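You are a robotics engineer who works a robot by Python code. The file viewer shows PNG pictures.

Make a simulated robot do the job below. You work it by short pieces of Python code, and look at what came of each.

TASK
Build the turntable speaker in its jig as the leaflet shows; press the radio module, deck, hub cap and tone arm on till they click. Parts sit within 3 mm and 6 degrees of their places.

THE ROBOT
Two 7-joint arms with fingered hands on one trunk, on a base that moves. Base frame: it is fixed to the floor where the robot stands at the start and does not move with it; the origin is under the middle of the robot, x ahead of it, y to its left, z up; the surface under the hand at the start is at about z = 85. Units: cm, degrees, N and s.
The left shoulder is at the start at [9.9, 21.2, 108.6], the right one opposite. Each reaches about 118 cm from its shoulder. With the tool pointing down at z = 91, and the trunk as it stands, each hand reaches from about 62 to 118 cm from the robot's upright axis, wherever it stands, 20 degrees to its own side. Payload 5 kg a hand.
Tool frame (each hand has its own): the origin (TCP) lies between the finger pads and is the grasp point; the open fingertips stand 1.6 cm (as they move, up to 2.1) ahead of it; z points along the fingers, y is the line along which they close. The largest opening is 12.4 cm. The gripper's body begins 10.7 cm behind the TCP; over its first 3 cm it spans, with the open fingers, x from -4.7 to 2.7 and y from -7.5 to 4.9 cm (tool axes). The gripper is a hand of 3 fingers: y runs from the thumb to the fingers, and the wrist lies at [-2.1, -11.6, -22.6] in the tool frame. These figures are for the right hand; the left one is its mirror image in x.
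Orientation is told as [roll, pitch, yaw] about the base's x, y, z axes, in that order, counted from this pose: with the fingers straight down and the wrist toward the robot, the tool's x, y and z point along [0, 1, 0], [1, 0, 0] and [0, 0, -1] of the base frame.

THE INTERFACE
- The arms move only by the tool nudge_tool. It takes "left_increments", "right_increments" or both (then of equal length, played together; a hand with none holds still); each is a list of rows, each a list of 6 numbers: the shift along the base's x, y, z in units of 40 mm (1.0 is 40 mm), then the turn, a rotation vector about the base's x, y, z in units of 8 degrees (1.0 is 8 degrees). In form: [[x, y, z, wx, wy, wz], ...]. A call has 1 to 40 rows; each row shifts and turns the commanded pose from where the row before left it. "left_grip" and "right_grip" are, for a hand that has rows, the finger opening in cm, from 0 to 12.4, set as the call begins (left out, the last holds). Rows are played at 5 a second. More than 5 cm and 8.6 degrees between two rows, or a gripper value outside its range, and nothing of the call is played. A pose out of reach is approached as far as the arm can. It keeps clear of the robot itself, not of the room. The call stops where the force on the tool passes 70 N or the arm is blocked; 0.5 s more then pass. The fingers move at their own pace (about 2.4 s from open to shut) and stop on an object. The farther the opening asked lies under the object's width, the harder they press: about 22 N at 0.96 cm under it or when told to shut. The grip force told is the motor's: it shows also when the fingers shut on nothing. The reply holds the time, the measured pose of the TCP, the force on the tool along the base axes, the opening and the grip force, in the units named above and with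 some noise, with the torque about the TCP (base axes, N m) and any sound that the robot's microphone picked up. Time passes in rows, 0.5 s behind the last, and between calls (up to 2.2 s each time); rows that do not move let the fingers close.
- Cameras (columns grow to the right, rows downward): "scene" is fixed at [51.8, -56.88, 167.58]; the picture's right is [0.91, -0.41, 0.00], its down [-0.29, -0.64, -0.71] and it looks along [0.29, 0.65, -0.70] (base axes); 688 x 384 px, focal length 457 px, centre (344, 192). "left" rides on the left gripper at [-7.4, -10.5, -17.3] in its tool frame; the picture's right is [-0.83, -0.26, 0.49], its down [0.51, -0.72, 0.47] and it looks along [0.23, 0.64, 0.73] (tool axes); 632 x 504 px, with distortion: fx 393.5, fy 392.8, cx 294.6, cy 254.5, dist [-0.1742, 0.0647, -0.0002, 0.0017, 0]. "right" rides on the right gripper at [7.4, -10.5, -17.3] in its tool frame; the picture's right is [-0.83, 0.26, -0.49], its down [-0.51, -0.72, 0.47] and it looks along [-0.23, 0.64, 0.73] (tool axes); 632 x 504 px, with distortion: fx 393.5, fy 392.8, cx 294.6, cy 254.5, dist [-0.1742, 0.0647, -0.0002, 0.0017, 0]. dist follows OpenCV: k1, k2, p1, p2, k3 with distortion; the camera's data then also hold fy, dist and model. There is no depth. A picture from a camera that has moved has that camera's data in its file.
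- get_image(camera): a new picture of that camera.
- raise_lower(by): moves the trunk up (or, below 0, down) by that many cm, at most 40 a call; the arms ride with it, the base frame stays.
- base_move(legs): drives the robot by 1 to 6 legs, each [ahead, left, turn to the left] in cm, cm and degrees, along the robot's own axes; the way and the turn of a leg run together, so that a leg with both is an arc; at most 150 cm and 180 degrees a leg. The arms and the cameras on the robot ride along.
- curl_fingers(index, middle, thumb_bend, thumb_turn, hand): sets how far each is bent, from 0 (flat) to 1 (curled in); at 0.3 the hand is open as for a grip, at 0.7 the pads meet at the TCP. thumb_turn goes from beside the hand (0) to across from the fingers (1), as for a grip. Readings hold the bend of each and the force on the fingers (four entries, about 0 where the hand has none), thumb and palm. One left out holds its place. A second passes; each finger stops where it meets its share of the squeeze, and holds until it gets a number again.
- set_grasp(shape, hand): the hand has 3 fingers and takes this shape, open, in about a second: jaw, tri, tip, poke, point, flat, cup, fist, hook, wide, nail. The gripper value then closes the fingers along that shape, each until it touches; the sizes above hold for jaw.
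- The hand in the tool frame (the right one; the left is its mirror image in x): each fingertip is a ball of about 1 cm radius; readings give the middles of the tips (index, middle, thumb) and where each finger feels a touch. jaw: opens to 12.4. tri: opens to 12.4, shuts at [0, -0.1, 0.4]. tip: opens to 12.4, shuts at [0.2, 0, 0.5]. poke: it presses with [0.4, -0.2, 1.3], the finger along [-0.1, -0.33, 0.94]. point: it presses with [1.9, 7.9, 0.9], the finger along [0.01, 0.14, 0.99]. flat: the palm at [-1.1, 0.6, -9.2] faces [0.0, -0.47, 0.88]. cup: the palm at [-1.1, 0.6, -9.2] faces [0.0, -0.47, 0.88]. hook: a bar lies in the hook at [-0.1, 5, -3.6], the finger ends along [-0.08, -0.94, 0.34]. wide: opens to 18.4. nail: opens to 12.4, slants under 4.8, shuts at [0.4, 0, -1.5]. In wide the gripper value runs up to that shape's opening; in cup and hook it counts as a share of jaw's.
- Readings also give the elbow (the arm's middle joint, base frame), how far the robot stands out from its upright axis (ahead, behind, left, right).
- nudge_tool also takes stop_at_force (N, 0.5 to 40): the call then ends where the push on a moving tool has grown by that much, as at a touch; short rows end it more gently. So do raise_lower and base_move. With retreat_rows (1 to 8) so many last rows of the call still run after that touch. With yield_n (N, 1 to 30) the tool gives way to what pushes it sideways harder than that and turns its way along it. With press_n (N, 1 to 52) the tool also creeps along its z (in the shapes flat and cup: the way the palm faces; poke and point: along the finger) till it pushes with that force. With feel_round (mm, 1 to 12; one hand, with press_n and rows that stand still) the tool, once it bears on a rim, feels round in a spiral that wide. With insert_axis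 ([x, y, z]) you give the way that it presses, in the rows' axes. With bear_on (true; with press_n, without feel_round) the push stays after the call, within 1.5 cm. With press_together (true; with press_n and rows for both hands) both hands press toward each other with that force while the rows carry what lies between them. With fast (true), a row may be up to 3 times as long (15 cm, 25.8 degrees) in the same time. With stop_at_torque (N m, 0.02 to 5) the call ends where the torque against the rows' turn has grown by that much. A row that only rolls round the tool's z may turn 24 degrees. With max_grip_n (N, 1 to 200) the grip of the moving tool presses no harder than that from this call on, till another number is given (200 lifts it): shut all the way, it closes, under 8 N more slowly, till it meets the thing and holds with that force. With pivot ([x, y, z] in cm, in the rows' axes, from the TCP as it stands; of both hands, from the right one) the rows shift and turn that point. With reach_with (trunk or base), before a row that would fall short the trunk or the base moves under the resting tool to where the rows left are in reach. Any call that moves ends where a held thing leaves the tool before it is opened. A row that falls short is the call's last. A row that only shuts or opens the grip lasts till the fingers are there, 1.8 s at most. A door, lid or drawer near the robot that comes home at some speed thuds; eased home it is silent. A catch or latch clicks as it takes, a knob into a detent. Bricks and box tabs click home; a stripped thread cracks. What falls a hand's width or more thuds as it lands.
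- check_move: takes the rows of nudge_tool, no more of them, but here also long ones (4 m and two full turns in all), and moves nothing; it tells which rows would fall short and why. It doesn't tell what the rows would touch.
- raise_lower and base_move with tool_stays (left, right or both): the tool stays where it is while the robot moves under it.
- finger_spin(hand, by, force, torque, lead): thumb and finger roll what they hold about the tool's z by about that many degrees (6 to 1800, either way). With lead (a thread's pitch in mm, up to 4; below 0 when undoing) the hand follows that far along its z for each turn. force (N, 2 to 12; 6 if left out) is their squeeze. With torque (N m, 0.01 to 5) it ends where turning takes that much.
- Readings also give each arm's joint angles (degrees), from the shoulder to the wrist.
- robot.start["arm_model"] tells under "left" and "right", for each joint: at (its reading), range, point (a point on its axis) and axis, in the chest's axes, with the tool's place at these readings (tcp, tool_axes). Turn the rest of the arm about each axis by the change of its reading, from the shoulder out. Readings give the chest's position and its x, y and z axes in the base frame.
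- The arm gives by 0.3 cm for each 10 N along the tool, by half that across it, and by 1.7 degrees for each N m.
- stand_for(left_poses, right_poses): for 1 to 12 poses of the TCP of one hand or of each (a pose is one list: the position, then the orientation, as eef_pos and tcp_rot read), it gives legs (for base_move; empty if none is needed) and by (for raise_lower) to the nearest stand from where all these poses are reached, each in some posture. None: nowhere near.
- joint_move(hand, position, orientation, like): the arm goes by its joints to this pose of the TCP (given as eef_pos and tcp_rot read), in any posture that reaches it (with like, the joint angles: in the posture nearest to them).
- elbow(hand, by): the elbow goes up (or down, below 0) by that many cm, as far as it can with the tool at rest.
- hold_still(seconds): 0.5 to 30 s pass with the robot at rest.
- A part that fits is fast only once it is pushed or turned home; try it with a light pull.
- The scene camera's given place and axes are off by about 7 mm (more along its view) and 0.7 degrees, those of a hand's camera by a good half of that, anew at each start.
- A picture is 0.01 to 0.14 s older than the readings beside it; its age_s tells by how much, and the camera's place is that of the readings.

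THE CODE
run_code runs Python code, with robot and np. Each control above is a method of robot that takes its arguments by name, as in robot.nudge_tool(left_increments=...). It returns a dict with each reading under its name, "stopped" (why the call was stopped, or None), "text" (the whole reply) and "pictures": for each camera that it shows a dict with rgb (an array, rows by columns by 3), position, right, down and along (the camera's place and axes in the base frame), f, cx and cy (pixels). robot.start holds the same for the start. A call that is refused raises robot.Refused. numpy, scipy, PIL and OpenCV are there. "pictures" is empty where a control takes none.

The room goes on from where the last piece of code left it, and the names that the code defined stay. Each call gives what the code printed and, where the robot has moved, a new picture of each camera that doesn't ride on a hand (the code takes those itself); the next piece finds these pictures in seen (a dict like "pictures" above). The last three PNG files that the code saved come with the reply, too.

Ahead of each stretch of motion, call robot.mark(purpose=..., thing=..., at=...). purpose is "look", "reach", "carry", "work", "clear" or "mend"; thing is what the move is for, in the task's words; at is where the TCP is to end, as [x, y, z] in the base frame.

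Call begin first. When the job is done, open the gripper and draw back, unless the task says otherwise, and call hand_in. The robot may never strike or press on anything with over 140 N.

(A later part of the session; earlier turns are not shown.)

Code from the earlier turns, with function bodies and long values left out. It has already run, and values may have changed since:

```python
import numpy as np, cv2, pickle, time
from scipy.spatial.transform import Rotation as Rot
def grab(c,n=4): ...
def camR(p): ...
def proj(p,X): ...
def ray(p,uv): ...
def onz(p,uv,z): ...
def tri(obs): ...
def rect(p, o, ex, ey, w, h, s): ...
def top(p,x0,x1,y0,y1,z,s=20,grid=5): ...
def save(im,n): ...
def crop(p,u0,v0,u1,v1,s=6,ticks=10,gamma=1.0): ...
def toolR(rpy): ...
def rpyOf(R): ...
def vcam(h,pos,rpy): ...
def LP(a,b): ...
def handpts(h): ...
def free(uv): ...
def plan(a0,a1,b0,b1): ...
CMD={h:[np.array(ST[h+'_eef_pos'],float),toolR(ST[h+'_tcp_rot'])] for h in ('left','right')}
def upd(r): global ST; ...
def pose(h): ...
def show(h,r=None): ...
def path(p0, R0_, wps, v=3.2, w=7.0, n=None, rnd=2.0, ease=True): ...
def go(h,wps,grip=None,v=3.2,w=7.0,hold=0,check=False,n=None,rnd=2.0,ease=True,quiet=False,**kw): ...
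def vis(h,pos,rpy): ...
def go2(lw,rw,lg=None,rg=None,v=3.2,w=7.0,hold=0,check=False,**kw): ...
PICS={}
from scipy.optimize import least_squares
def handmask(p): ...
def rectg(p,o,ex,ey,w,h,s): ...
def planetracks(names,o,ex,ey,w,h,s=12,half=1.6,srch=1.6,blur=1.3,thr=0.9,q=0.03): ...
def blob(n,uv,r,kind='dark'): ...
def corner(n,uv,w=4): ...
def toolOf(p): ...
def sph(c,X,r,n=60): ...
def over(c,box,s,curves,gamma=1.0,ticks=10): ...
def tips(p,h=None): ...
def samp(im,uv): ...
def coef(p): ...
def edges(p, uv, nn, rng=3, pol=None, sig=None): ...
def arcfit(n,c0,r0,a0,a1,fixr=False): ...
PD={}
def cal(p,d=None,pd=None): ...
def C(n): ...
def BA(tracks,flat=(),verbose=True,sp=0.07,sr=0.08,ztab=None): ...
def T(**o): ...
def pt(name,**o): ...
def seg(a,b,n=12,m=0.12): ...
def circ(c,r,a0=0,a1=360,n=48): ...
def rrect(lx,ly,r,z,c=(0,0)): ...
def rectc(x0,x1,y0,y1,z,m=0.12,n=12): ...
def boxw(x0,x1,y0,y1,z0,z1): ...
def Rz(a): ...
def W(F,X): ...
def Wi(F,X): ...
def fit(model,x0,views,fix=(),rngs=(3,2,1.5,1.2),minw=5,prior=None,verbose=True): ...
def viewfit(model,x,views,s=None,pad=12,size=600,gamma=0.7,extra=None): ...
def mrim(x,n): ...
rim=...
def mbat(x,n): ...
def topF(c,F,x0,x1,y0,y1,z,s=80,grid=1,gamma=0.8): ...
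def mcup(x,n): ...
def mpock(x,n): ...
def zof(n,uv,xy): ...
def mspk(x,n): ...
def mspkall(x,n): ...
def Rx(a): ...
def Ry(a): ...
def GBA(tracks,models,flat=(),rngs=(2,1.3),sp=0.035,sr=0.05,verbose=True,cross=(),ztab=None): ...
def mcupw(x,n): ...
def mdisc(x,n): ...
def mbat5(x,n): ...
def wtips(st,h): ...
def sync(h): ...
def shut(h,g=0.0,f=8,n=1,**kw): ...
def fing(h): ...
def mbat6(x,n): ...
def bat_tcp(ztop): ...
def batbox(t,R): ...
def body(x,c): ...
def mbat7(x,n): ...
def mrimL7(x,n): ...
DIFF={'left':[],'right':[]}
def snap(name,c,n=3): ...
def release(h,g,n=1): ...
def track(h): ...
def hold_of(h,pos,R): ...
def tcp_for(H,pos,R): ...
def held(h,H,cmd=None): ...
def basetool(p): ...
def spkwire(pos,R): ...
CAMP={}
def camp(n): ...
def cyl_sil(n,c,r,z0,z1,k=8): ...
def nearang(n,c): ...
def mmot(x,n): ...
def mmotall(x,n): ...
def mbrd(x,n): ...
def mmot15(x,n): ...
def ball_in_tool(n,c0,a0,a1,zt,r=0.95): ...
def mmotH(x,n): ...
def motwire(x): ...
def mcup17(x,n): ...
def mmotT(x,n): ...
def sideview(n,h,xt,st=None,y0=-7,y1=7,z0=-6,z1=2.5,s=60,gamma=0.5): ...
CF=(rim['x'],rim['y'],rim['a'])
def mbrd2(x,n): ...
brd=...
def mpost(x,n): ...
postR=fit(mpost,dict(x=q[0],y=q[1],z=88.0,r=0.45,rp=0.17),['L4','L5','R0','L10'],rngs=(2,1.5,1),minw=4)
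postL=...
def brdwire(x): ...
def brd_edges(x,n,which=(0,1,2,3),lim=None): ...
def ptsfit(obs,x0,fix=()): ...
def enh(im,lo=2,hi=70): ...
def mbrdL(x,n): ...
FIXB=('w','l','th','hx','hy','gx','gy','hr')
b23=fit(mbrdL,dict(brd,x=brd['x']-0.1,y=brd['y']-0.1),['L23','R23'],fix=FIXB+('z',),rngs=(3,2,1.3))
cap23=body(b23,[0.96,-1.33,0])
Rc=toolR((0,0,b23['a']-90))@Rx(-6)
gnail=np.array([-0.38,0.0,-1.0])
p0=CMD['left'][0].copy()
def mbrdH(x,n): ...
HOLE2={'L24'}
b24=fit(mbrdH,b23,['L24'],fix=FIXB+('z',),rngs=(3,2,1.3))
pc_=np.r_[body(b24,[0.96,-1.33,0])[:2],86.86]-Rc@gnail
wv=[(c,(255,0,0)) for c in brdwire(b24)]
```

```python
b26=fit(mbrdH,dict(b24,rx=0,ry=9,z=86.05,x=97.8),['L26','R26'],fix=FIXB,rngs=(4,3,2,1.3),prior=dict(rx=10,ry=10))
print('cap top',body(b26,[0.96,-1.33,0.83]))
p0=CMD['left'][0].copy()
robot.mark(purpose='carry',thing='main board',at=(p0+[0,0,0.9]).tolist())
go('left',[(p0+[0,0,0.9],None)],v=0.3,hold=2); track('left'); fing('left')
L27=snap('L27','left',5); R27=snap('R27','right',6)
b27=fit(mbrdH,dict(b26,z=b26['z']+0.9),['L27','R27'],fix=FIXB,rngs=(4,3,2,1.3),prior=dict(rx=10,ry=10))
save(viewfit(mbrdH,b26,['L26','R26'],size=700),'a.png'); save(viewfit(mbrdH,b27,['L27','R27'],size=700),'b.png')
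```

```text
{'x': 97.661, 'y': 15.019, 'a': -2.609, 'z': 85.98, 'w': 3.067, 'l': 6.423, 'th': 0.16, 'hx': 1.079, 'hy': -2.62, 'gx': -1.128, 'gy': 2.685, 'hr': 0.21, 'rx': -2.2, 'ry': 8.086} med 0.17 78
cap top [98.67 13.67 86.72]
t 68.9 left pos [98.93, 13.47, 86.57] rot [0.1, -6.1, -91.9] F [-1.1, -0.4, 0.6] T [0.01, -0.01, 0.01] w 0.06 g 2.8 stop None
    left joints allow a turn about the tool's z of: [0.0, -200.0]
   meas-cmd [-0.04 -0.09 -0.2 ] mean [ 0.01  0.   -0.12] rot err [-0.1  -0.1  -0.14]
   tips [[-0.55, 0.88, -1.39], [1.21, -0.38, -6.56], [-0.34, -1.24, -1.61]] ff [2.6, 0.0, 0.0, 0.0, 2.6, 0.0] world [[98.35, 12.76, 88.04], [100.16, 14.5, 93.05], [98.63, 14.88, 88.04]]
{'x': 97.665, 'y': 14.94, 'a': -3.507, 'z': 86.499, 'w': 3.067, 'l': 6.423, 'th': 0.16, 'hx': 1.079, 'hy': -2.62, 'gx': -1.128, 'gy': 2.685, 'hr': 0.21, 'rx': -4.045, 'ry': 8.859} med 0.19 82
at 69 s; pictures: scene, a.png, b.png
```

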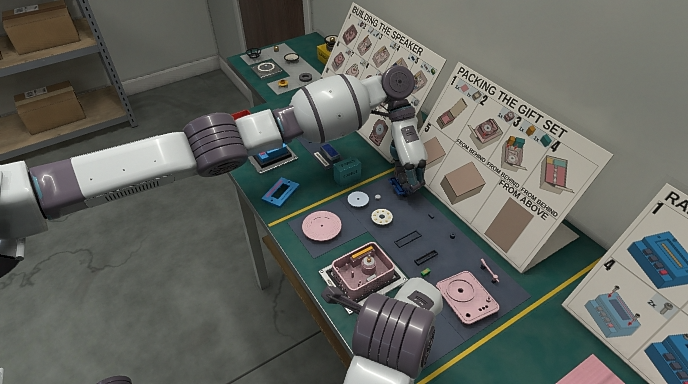

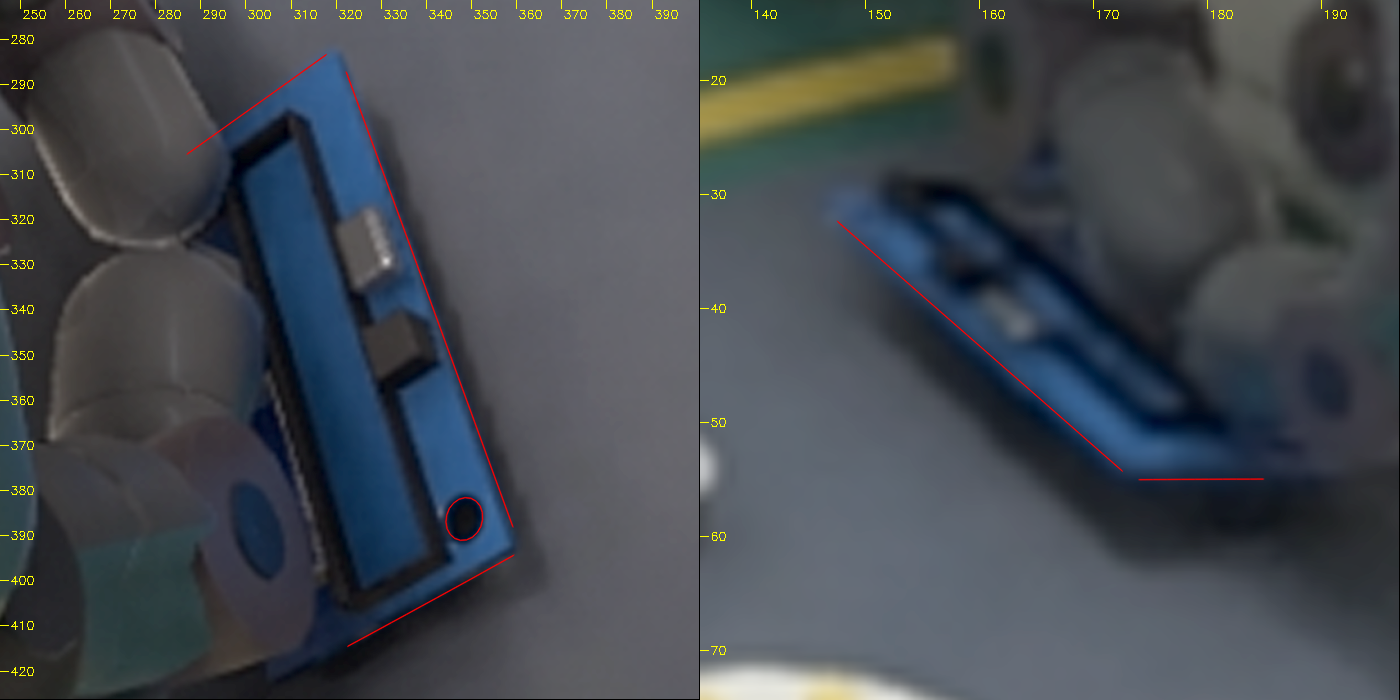

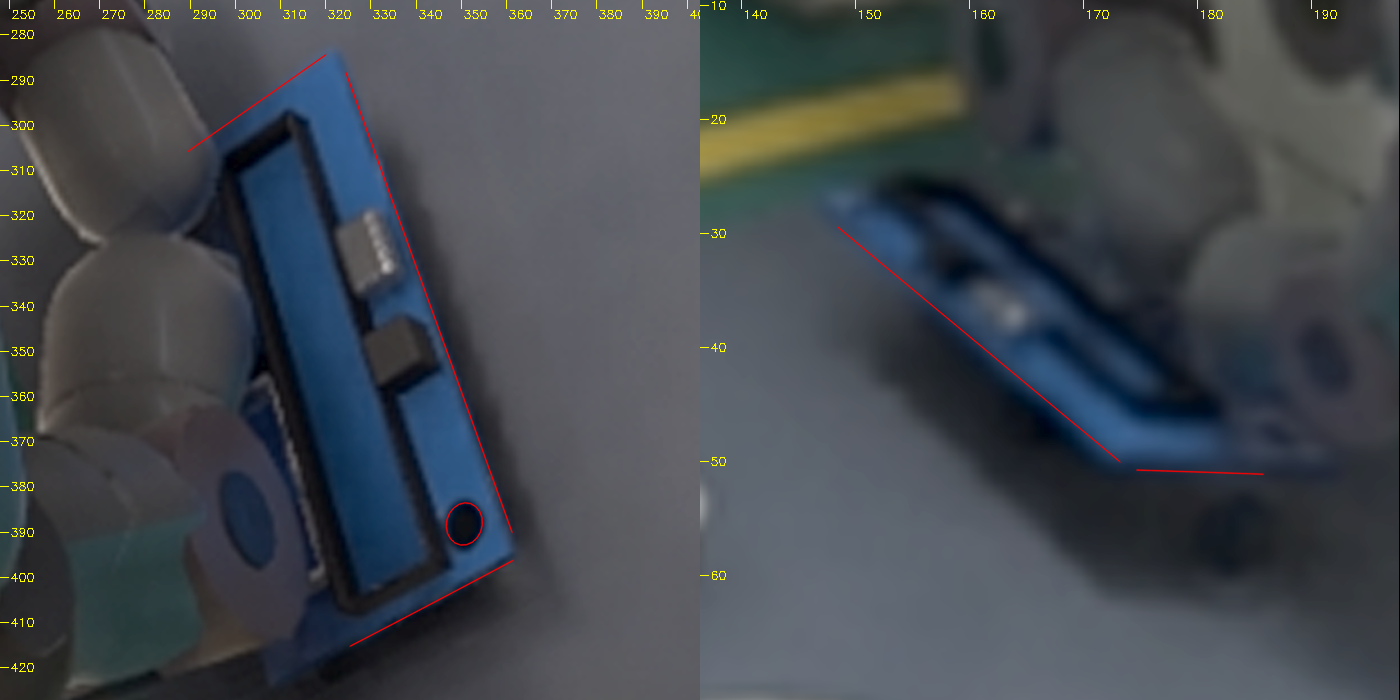

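```python
upd(robot.hold_still(seconds=2)); show('left'); fing('left')
L28=snap('L28','left',5); R28=snap('R28','right',6)
b28=fit(mbrdH,b27,['L28','R28'],fix=FIXB,rngs=(3,2,1.3),prior=dict(rx=10,ry=10))
print(cv2.phaseCorrelate(L27['rgbf'].mean(2)[280:420,305:370],L28['rgbf'].mean(2)[280:420,305:370]))
print('cap top',body(b28,[0.96,-1.33,0.83]))
save(np.hstack([crop(L27,250,275,380,435,5,10,0.5),crop(L28,250,275,380,435,5,10,0.5),crop(R28,140,0,210,80,10,10,0.5)]),'a.png')
```

```text
t 70.9 left pos [98.93, 13.48, 86.56] rot [0.1, -6.1, -91.9] F [-0.7, 0.1, 0.1] T [-0.01, 0.02, -0.02] w 0.06 g 2.8 stop None
   tips [[-0.55, 0.88, -1.39], [1.21, -0.38, -6.56], [-0.34, -1.24, -1.61]] ff [2.7, 0.0, 0.0, 0.0, 2.4, 0.1] world [[98.35, 12.77, 88.03], [100.16, 14.51, 93.04], [98.63, 14.89, 88.03]]
{'x': 97.664, 'y': 14.938, 'a': -3.561, 'z': 86.484, 'w': 3.067, 'l': 6.423, 'th': 0.16, 'hx': 1.079, 'hy': -2.62, 'gx': -1.128, 'gy': 2.685, 'hr': 0.21, 'rx': -4.079, 'ry': 9.177} med 0.18 84
((0.005496639399744652, 0.0014211401038295435), 0.9923887397220106)
cap top [98.66 13.59 87.24]
at 71 s; pictures: scene, a.png
```

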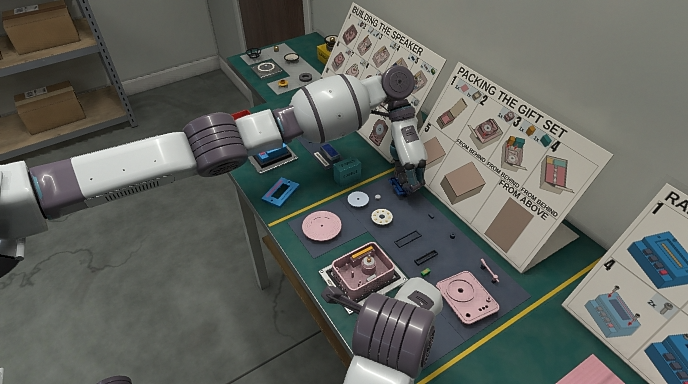

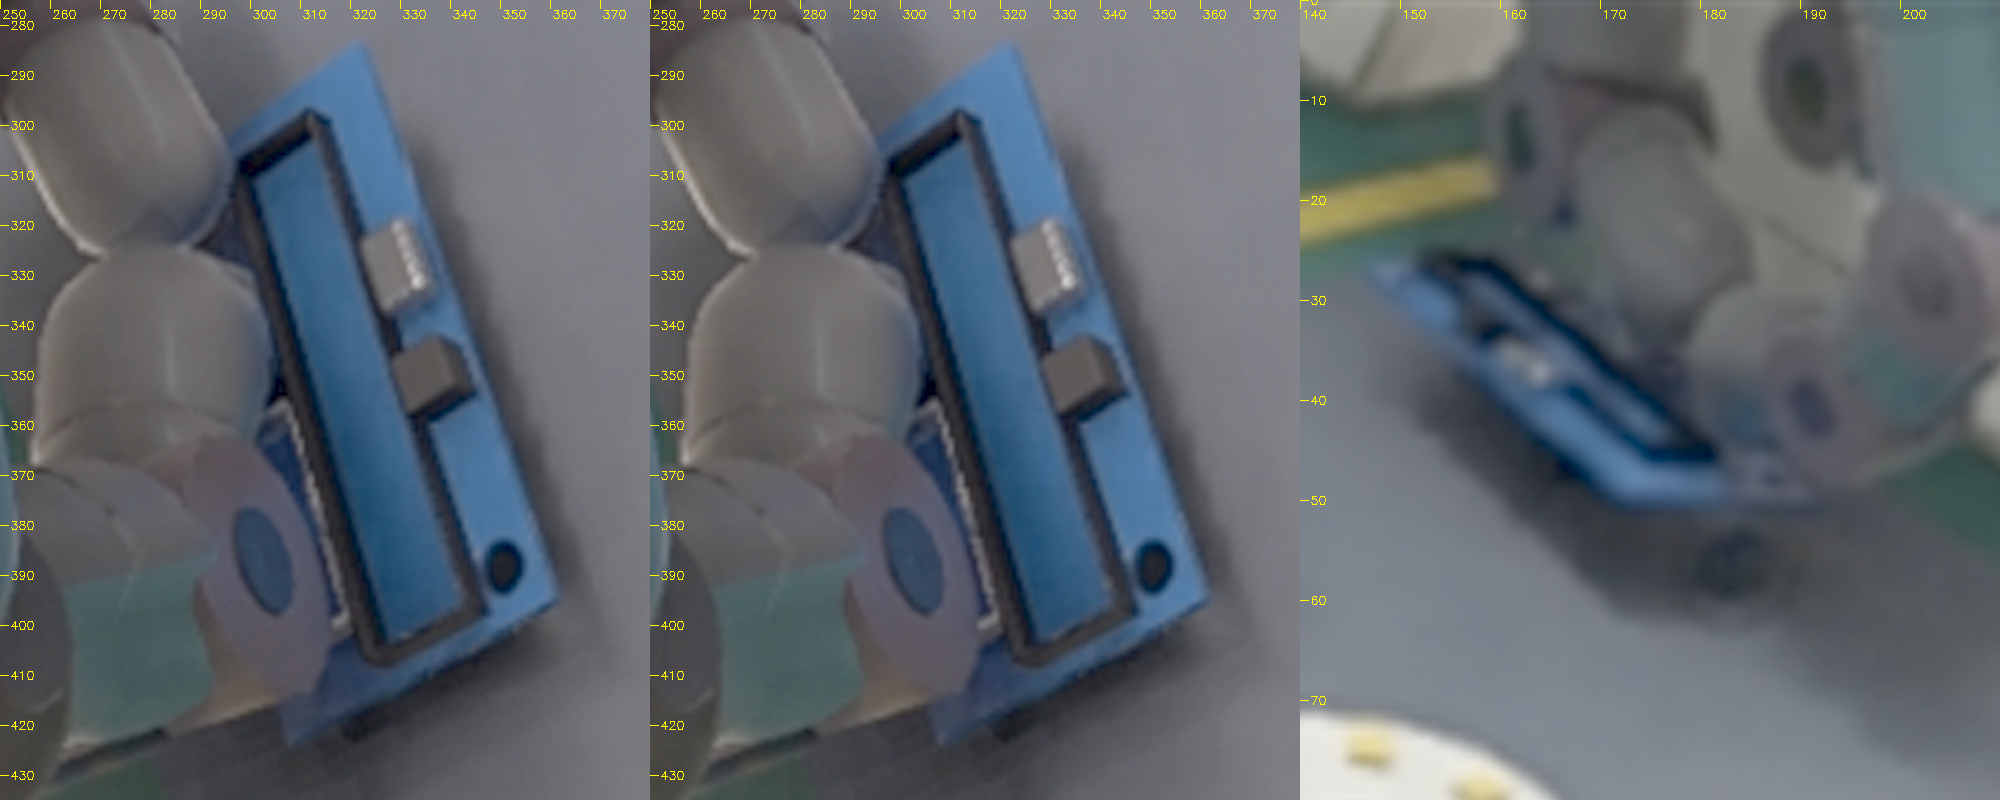

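```python
def Rbody(x): return Rz(x['a'])@Rx(x.get('rx',0))@Ry(x.get('ry',0))
def xbody(x0,pos,R):
    a,rx,ry=Rot.from_matrix(R).as_euler('ZXY',degrees=True); return dict(x0,x=pos[0],y=pos[1],z=pos[2],a=a,rx=rx,ry=ry)
CMD['left'][0]=CMD['left'][0]+[0,-0.03,-0.07]; DIFF['left']=[]
t28,R28m=C('L28')['tool']
Hb=(R28m.T@(np.array([b28['x'],b28['y'],b28['z']])-t28),R28m.T@Rbody(b28))
BC=[-3.575,0.11]
pA,RA=tcp_for(Hb,W(CF,[*BC,90.0]),Rz(CF[2])); print(pA,rpyOf(RA))
p0=CMD['left'][0].copy(); R0c=CMD['left'][1]
wps=[(p0+[-0.5,0,2.2],None),(p0+[-5,-2,4.3],None),(pA+[1.5,7,0.9],RA),(pA+[0,1.5,0.7],RA),(pA,RA)]
go('left',wps,check=True)
robot.mark(purpose='carry',thing='main board',at=(pA-[0,0,1.7]).tolist())
go('left',wps,v=1.6,hold=3,rnd=1.5); track('left'); fing('left')
L29=snap('L29','left',5); R29=snap('R29','right',6)
b29=xbody(b28,*held('left',Hb))
b29=fit(mbrdH,b29,['L29','R29'],fix=FIXB,rngs=(4,3,2,1.3),prior=dict(rx=10,ry=10))
pins=[circ((p_['x'],p_['y'],88.5),0.2,n=12) for p_ in (postR,postL)]
save(viewfit(mbrdH,b29,['L29','R29'],size=850,pad=30,extra=pins),'a.png')
```

```text
[75.93 -6.91 90.34] [  9.4   -2.26 -80.13]
every row is in reach
left fingertips at the last pose, as now bent (base frame): [[75.3, -7.8, 91.7], [76.0, -6.2, 97.0], [75.2, -5.6, 91.8]]
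t 76.6 left pos [76.02, -7.0, 90.18] rot [9.5, -2.7, -80.6] F [-0.7, -0.2, 0.9] T [0.0, 0.02, -0.04] w 0.0 g 6.7 stop None
    left joints allow a turn about the tool's z of: [160.0, -90.0]
   meas-cmd [ 0.09 -0.09 -0.16] mean [ 0.09 -0.09 -0.16] rot err [-0.42 -0.17 -0.47]
   tips [[-0.55, 0.88, -1.39], [1.19, -0.34, -7.18], [-0.34, -1.24, -1.61]] ff [6.2, 0.0, 0.0, 0.0, 6.2, 0.0] world [[75.39, -7.93, 91.5], [75.9, -6.33, 97.43], [75.21, -5.8, 91.65]]
{'x': 74.367, 'y': -5.692, 'a': 8.735, 'z': 90.111, 'w': 3.067, 'l': 6.423, 'th': 0.16, 'hx': 1.079, 'hy': -2.62, 'gx': -1.128, 'gy': 2.685, 'hr': 0.21, 'rx': 1.373, 'ry': -2.53} med 0.2 77
at 77 s; pictures: scene, a.png
```

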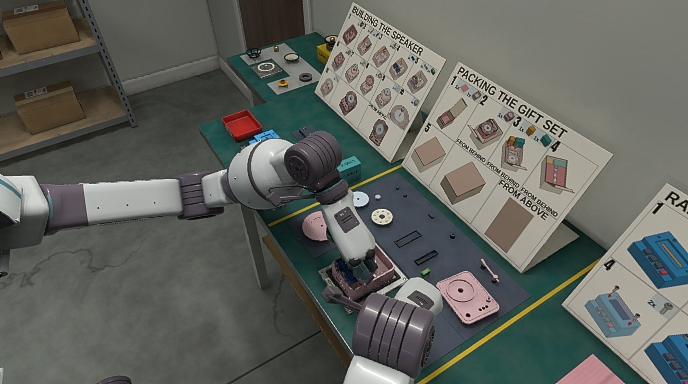

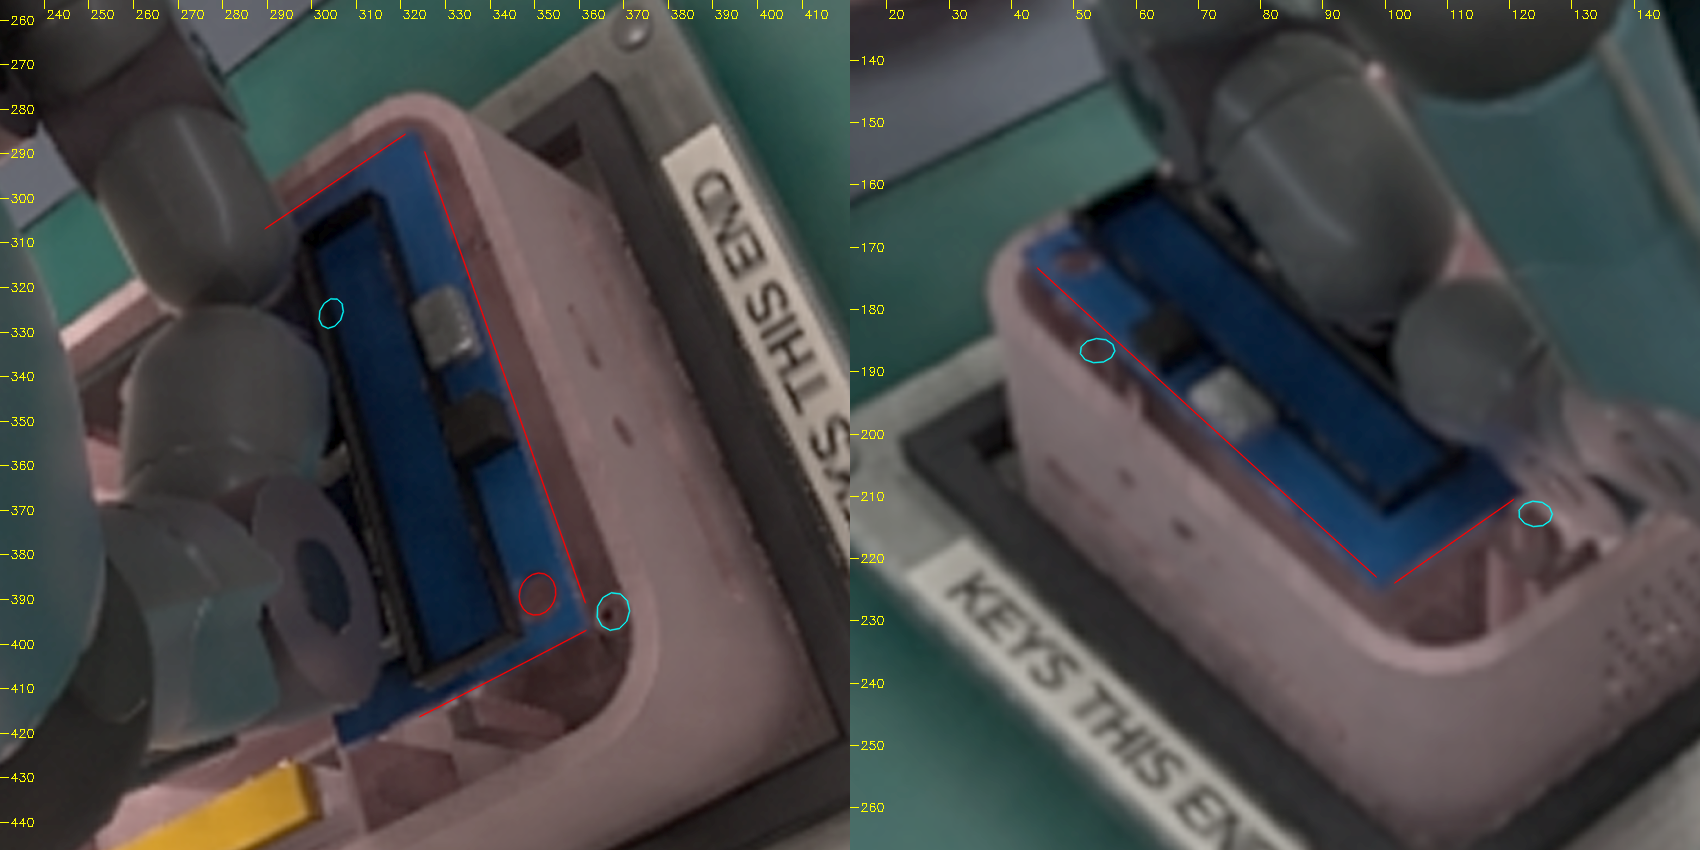

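```python
def reg(n,curves,rngs=(3,2,1.3),minw=8,sp=0.1,sr=0.1,verbose=True):
    x=np.array(PD.get(n,np.zeros(6))); p=PICS[n]
    for rng in rngs:
        c=cal(p,None,x); E=[];N=[];Xs=[]
        for cv,pol in curves:
            uv=proj(c,cv); t=np.gradient(uv,axis=0); t/=np.linalg.norm(t,axis=1,keepdims=True)+1e-9; nn=np.c_[-t[:,1],t[:,0]]
            e,w=edges(p,uv,nn,rng,pol); m=w>minw; E.append(e[m]);N.append(nn[m]);Xs.append(cv[m])
        E=np.vstack(E);N=np.vstack(N);Xs=np.vstack(Xs)
        def res(x):
            r=np.sum((proj(cal(p,None,x),Xs)-E)*N,1)/0.3
            return np.r_[np.sign(r)*np.sqrt(2*np.log1p(r*r/2))*0.5,x[:3]/sp,x[3:]/sr]
        r=least_squares(res,x); x=r.x
    PD[n]=x; CAMP.pop(n,None); h=p['name']
    if verbose: print('reg',n,x,'n',len(E),'med',np.median(np.abs(r.fun[:-6])).round(2),'tool-cmd',C(n)['tool'][0]-p['cmd'][h][0] if 'cmd' in p else '')
    return x
RIMC=mrim(rim,'')
reg('L29',RIMC,minw=5); reg('R29',RIMC,minw=5)
def mbrdH(x,n):
    if n[0]=='L':
        o=brd_edges(x,n,(1,2,3),{1:(0.3,0.97),3:(0.03,0.65)})
        o.append((body(x,circ((-1.128,2.685,-0.04),0.21,n=20)),(-.7,0,.7)))
    else: o=brd_edges(x,n,(1,2,3),{1:(0.75,0.97),2:(0.05,0.97),3:(0.03,0.6)})+[(body(x,circ((-1.128,2.685,-0.04),0.21,n=12)),(-.7,0,.7))]
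    return o
b29=fit(mbrdH,b29,['L29','R29'],fix=FIXB,rngs=(3,2,1.3),prior=dict(rx=5,ry=5))
def holes(b): return Wi(CF,body(b,[[1.11,-2.61,-0.16],[-1.13,2.69,-0.16]]))
print(holes(b29), 'pins (-2.45,-2.5) (-4.71,2.8)')
save(viewfit(lambda x,n:mbrdH(x,n)+RIMC,b29,['L29','R29'],size=900,pad=5,extra=pins),'a.png')
```

```text
reg L29 [ 0.02 -0.07  0.    0.03  0.04  0.04] n 106 med 0.13 tool-cmd [ 0.06 -0.1  -0.04]
reg R29 [ 0.07 -0.    0.04  0.01 -0.01 -0.03] n 102 med 0.12 tool-cmd [0.07 0.   0.03]
{'x': 74.383, 'y': -5.754, 'a': 8.7, 'z': 90.153, 'w': 3.067, 'l': 6.423, 'th': 0.16, 'hx': 1.079, 'hy': -2.62, 'gx': -1.128, 'gy': 2.685, 'hr': 0.21, 'rx': 1.213, 'ry': -4.631} med 0.22 96
[[-2.46 -2.46 90.03]
 [-4.71  2.83 89.96]] pins (-2.45,-2.5) (-4.71,2.8)
at 77 s; pictures: a.png
```

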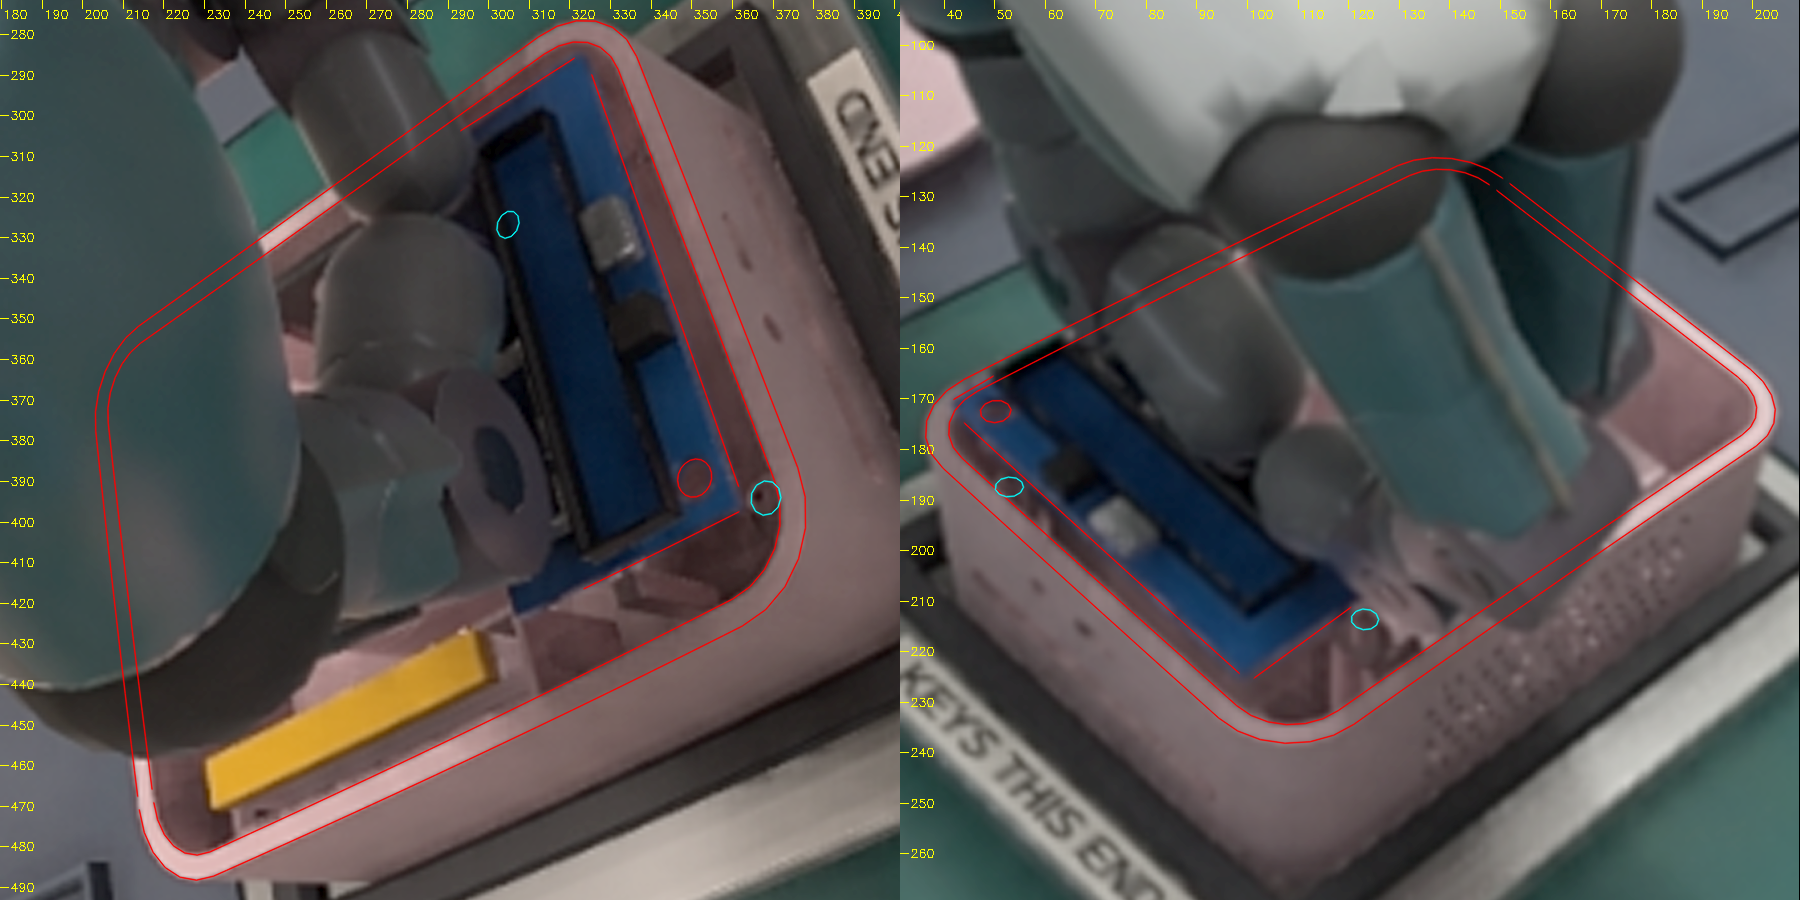

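```python
bb=dict(b29,ry=-3.3,rx=1.2)
Hb=hold_of('left',[bb['x'],bb['y'],bb['z']],Rbody(bb))
pB,RB_=tcp_for(Hb,W(CF,[*BC,88.95]),Rz(CF[2])); print(pB-CMD['left'][0],rpyOf(RB_))
robot.mark(purpose='carry',thing='main board',at=(pB-[0,0,0.75]).tolist())
go('left',[(pB+[0,0,0.65],RB_),(pB,RB_)],v=0.25,w=1.2,stop_at_force=2.5,hold=3,rnd=0.1); track('left'); fing('left')
L30=snap('L30','left',5); R30=snap('R30','right',6)
reg('L30',RIMC,minw=5); PD['R30']=PD['R29'].copy(); reg('R30',RIMC,minw=5)
def mbrdI(x,n):
    if n[0]=='L':
        o=brd_edges(x,n,(1,2,3),{1:(0.3,0.97),3:(0.03,0.65)})
        o.append((body(x,circ((-1.128,2.685,-0.04),0.21,n=20)),(-.7,0,.7)))
    else: o=brd_edges(x,n,(3,),{3:(0.2,0.6)})
    fr=[seg((-0.85,-2.3,0.22),(-0.85,-1.0,0.22),6)] if n[0]=='R' else []
    return o
b30=fit(mbrdI,xbody(b29,*held('left',Hb)),['L30'],fix=FIXB+('z','rx','ry'),rngs=(3,2,1.3))
print(holes(b30))
wv=[(c,(255,0,0)) for c in brdwire(b30)]+[(c,(0,255,255)) for c in pins]
save(np.hstack([over(C('L30'),(270,270,390,430),5.5,wv,0.5),over(C('R30'),(30,140,150,260),880/120,wv,0.5)[:880]]),'a.png')
```

```text
[ 0.02 -0.03 -1.25] [  6.07  -3.39 -80.06]
t 79.6 left pos [76.01, -6.97, 89.2] rot [6.2, -3.4, -80.4] F [-0.3, 0.6, -0.3] T [0.02, -0.01, -0.02] w 0.0 g 7.0 stop None
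    left joints allow a turn about the tool's z of: [160.0, -90.0]
   meas-cmd [ 0.05 -0.04  0.11] mean [ 0.07 -0.06 -0.02] rot err [ 0.01 -0.13 -0.33]
   tips [[-0.55, 0.88, -1.39], [1.19, -0.34, -7.18], [-0.34, -1.24, -1.61]] ff [6.2, 0.1, 0.1, 0.0, 6.1, 0.0] world [[75.46, -7.88, 90.57], [76.28, -6.14, 96.43], [75.28, -5.74, 90.69]]
reg L30 [ 0.04 -0.07 -0.01  0.06  0.01  0.04] n 113 med 0.12 tool-cmd [ 0.06 -0.08  0.03]
reg R30 [ 0.07 -0.01  0.04  0.01  0.01 -0.03] n 118 med 0.14 tool-cmd [ 0.07 -0.    0.03]
{'x': 74.453, 'y': -5.765, 'a': 9.315, 'z': 88.95, 'w': 3.067, 'l': 6.423, 'th': 0.16, 'hx': 1.079, 'hy': -2.62, 'gx': -1.128, 'gy': 2.685, 'hr': 0.21, 'rx': 0.0, 'ry': 0.0} med 0.19 52
[[-2.38 -2.48 88.79]
 [-4.68  2.79 88.79]]
at 80 s; pictures: scene, a.png
```

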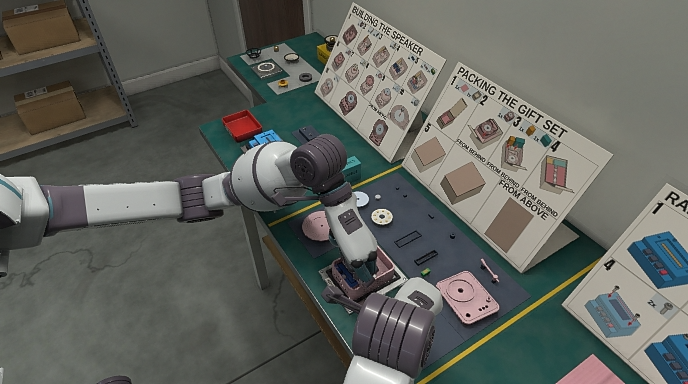

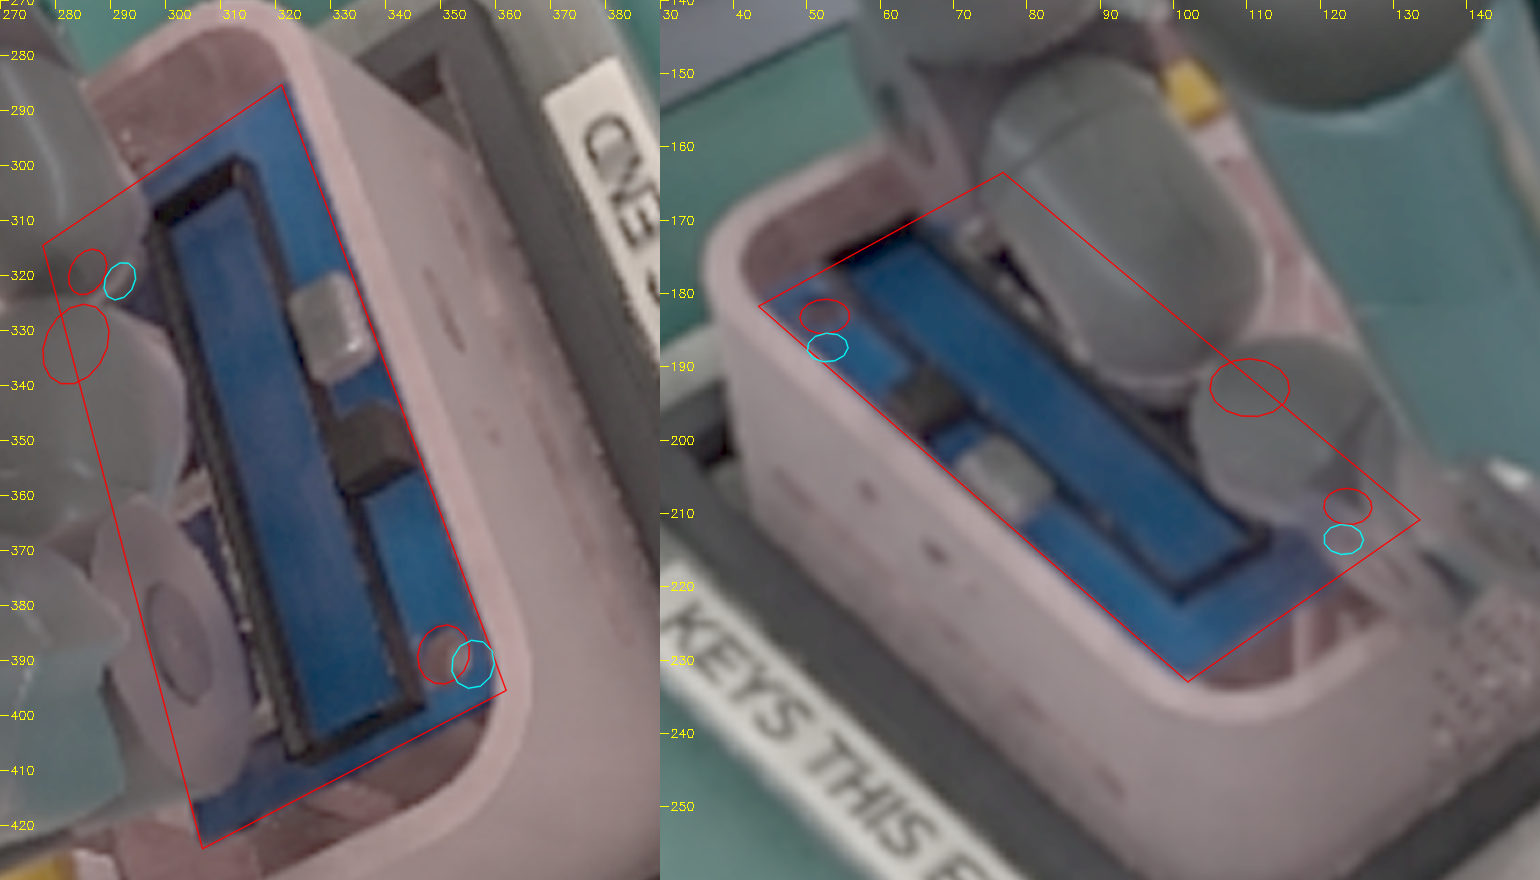

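```python
def down(h,dz,f=2.5,v=0.15,dxy=(0,0),hold=2):
    p0,R0_=CMD[h][0].copy(),CMD[h][1].copy(); m0=pose(h)[0]
    p1=p0+[dxy[0],dxy[1],-dz]
    r=go(h,[(p1,None)],v=v,stop_at_force=f,hold=hold,ease=False)
    if r['stopped']:
        import re
        z=pose(h)[0][2]; s=np.clip((p0[2]-z)/dz,0,1)
        CMD[h]=[np.r_[(p0+(p1-p0)*s)[:2],z],R0_]
    print('   went down',round(p0[2]-pose(h)[0][2],2),'by cmd;',round(m0[2]-pose(h)[0][2],2),'by readings'); return r
robot.mark(purpose='carry',thing='main board',at=(CMD['left'][0]-[0,0,0.75]).tolist())
down('left',0.78,2.5,0.1,(-0.04,-0.01)); fing('left')
L31=snap('L31','left',5); R31=snap('R31','right',6)
reg('L31',RIMC,minw=5); PD['R31']=PD['R30'].copy()
bseat=dict(brd,x=W(CF,[*BC,0])[0],y=W(CF,[*BC,0])[1],z=88.21,a=CF[2],rx=0,ry=0)
wv=[(c,(255,0,0)) for c in brdwire(bseat)]+[(c,(0,255,255)) for c in pins]
save(np.hstack([over(C('L31'),(270,270,390,430),5.5,wv,0.5),over(C('R31'),(30,140,150,260),880/120,wv,0.5)[:880]]),'a.png')
```

```text
t 82.1 left pos [75.98, -6.91, 88.61] rot [6.2, -3.4, -80.5] F [1.5, -0.1, 0.7] T [-0.02, -0.01, 0.02] w 0.03 g 6.9 stop stopped in row 10 (left hand): the force on the tool changed by as much as was asked; the commanded pose now lies on the row's line, as far along as the tool got
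    left joints allow a turn about the tool's z of: [160.0, -90.0] | stopped in row 10 (left hand): the force on the tool changed by as much as was asked; the commanded pose now lies on the row's line, as far along as the tool got
   went down 0.48 by cmd; 0.59 by readings
   tips [[-0.55, 0.88, -1.39], [1.19, -0.34, -7.18], [-0.34, -1.24, -1.61]] ff [7.4, 0.1, 0.0, 0.0, 6.1, 0.1] world [[75.42, -7.81, 89.98], [76.25, -6.08, 95.84], [75.26, -5.68, 90.1]]
reg L31 [ 0.01 -0.05 -0.06 -0.01  0.06  0.18] n 112 med 0.15 tool-cmd [ 0.04 -0.04 -0.07]
at 82 s; pictures: scene, a.png
```

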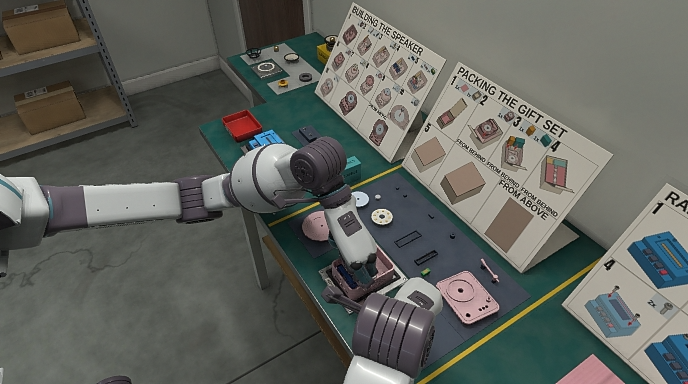

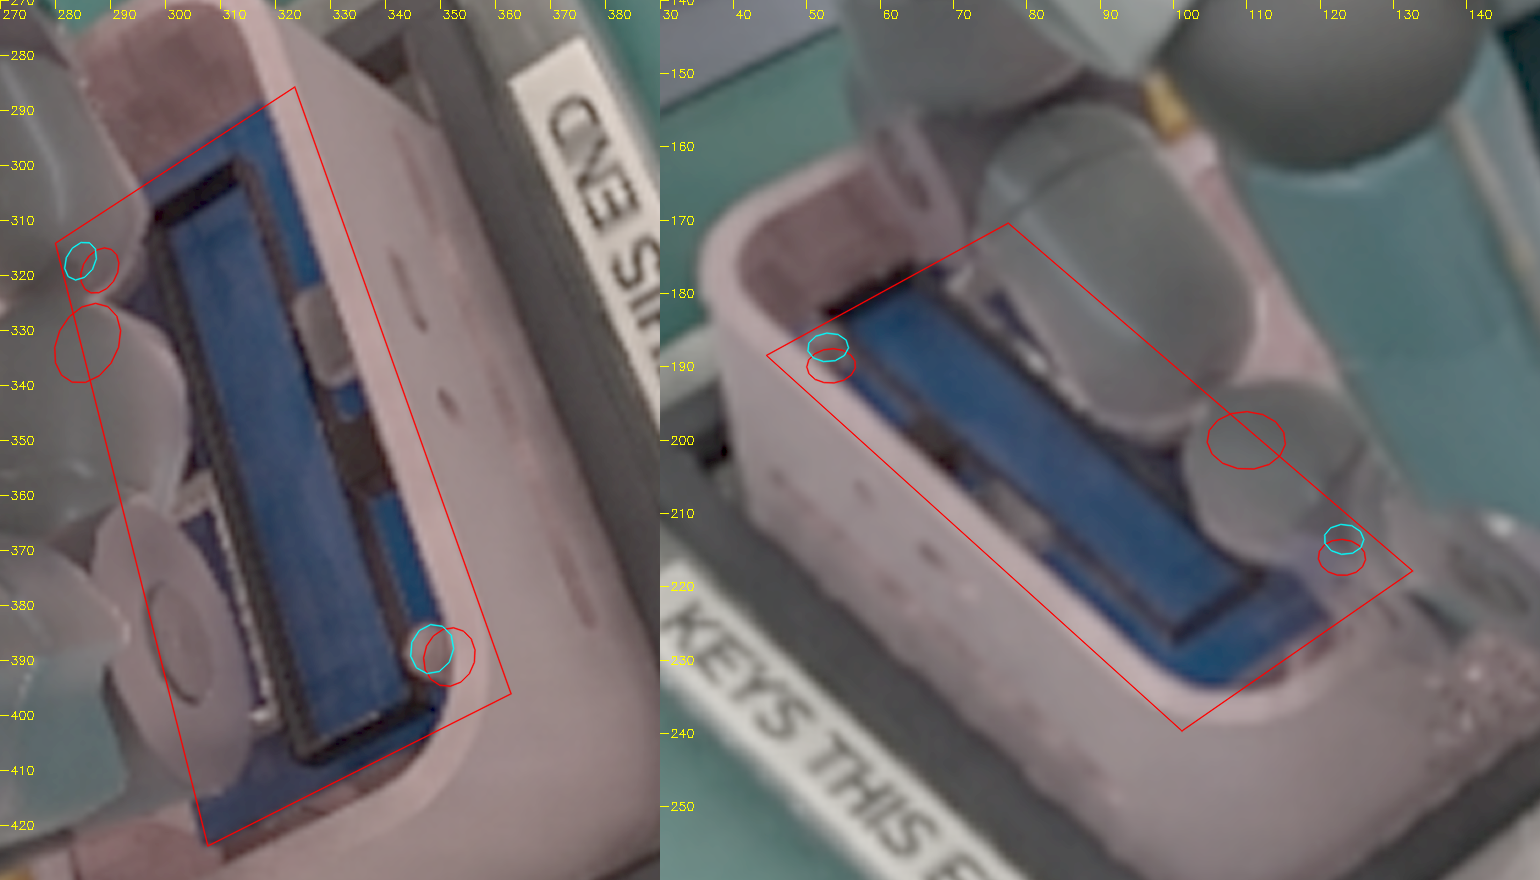

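```python
CMD['left'][0]=CMD['left'][0]+[0.04,-0.05,-0.05]; DIFF['left']=[]
p0=CMD['left'][0].copy()
robot.mark(purpose='clear',thing='main board',at=(p0+[0,0,3]).tolist())
release('left',0.9)
go('left',[(p0+[0,0,3.0],None)],v=0.8,hold=2); track('left')
L32=snap('L32','left',6); R32=snap('R32','right',6)
reg('L32',RIMC,minw=5); PD['R32']=PD['R30'].copy(); reg('R32',RIMC,minw=5)
wv=[(c,(255,0,0)) for c in brdwire(bseat)]+[(c,(0,255,255)) for c in pins]
save(np.hstack([over(C('L32'),(280,280,410,440),5.5,wv,0.5),over(C('R32'),(30,140,150,260),880/120,wv,0.5)[:880]]),'a.png')
save(np.hstack([crop(L32,280,280,410,440,5.5,10,0.5),crop(R32,30,140,150,260,880/120,10,0.5)[:880]]),'b.png')
```

```text
t 83.3 left pos [75.97, -6.9, 88.63] rot [6.2, -3.4, -80.5] F [0.2, -0.2, 0.2] T [-0.01, 0.01, 0.01] w 0.88 g 0.0 stop None
    left joints allow a turn about the tool's z of: [160.0, -90.0]
t 85.0 left pos [75.88, -6.88, 91.47] rot [6.1, -3.3, -80.4] F [0.7, -0.9, -0.7] T [0.01, -0.01, -0.01] w 0.97 g 0.2 stop None
    left joints allow a turn about the tool's z of: [160.0, -90.0]
   meas-cmd [-0.09  0.11 -0.09] mean [-0.09  0.11 -0.09] rot err [ 0.09 -0.02 -0.34]
reg L32 [ 0.03  0.01 -0.02  0.05 -0.02  0.06] n 126 med 0.12 tool-cmd [-0.    0.05 -0.06]
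reg R32 [ 0.12  0.01  0.05  0.03 -0.02 -0.01] n 123 med 0.12 tool-cmd [0.12 0.01 0.04]
at 85 s; pictures: scene, a.png, b.png
```

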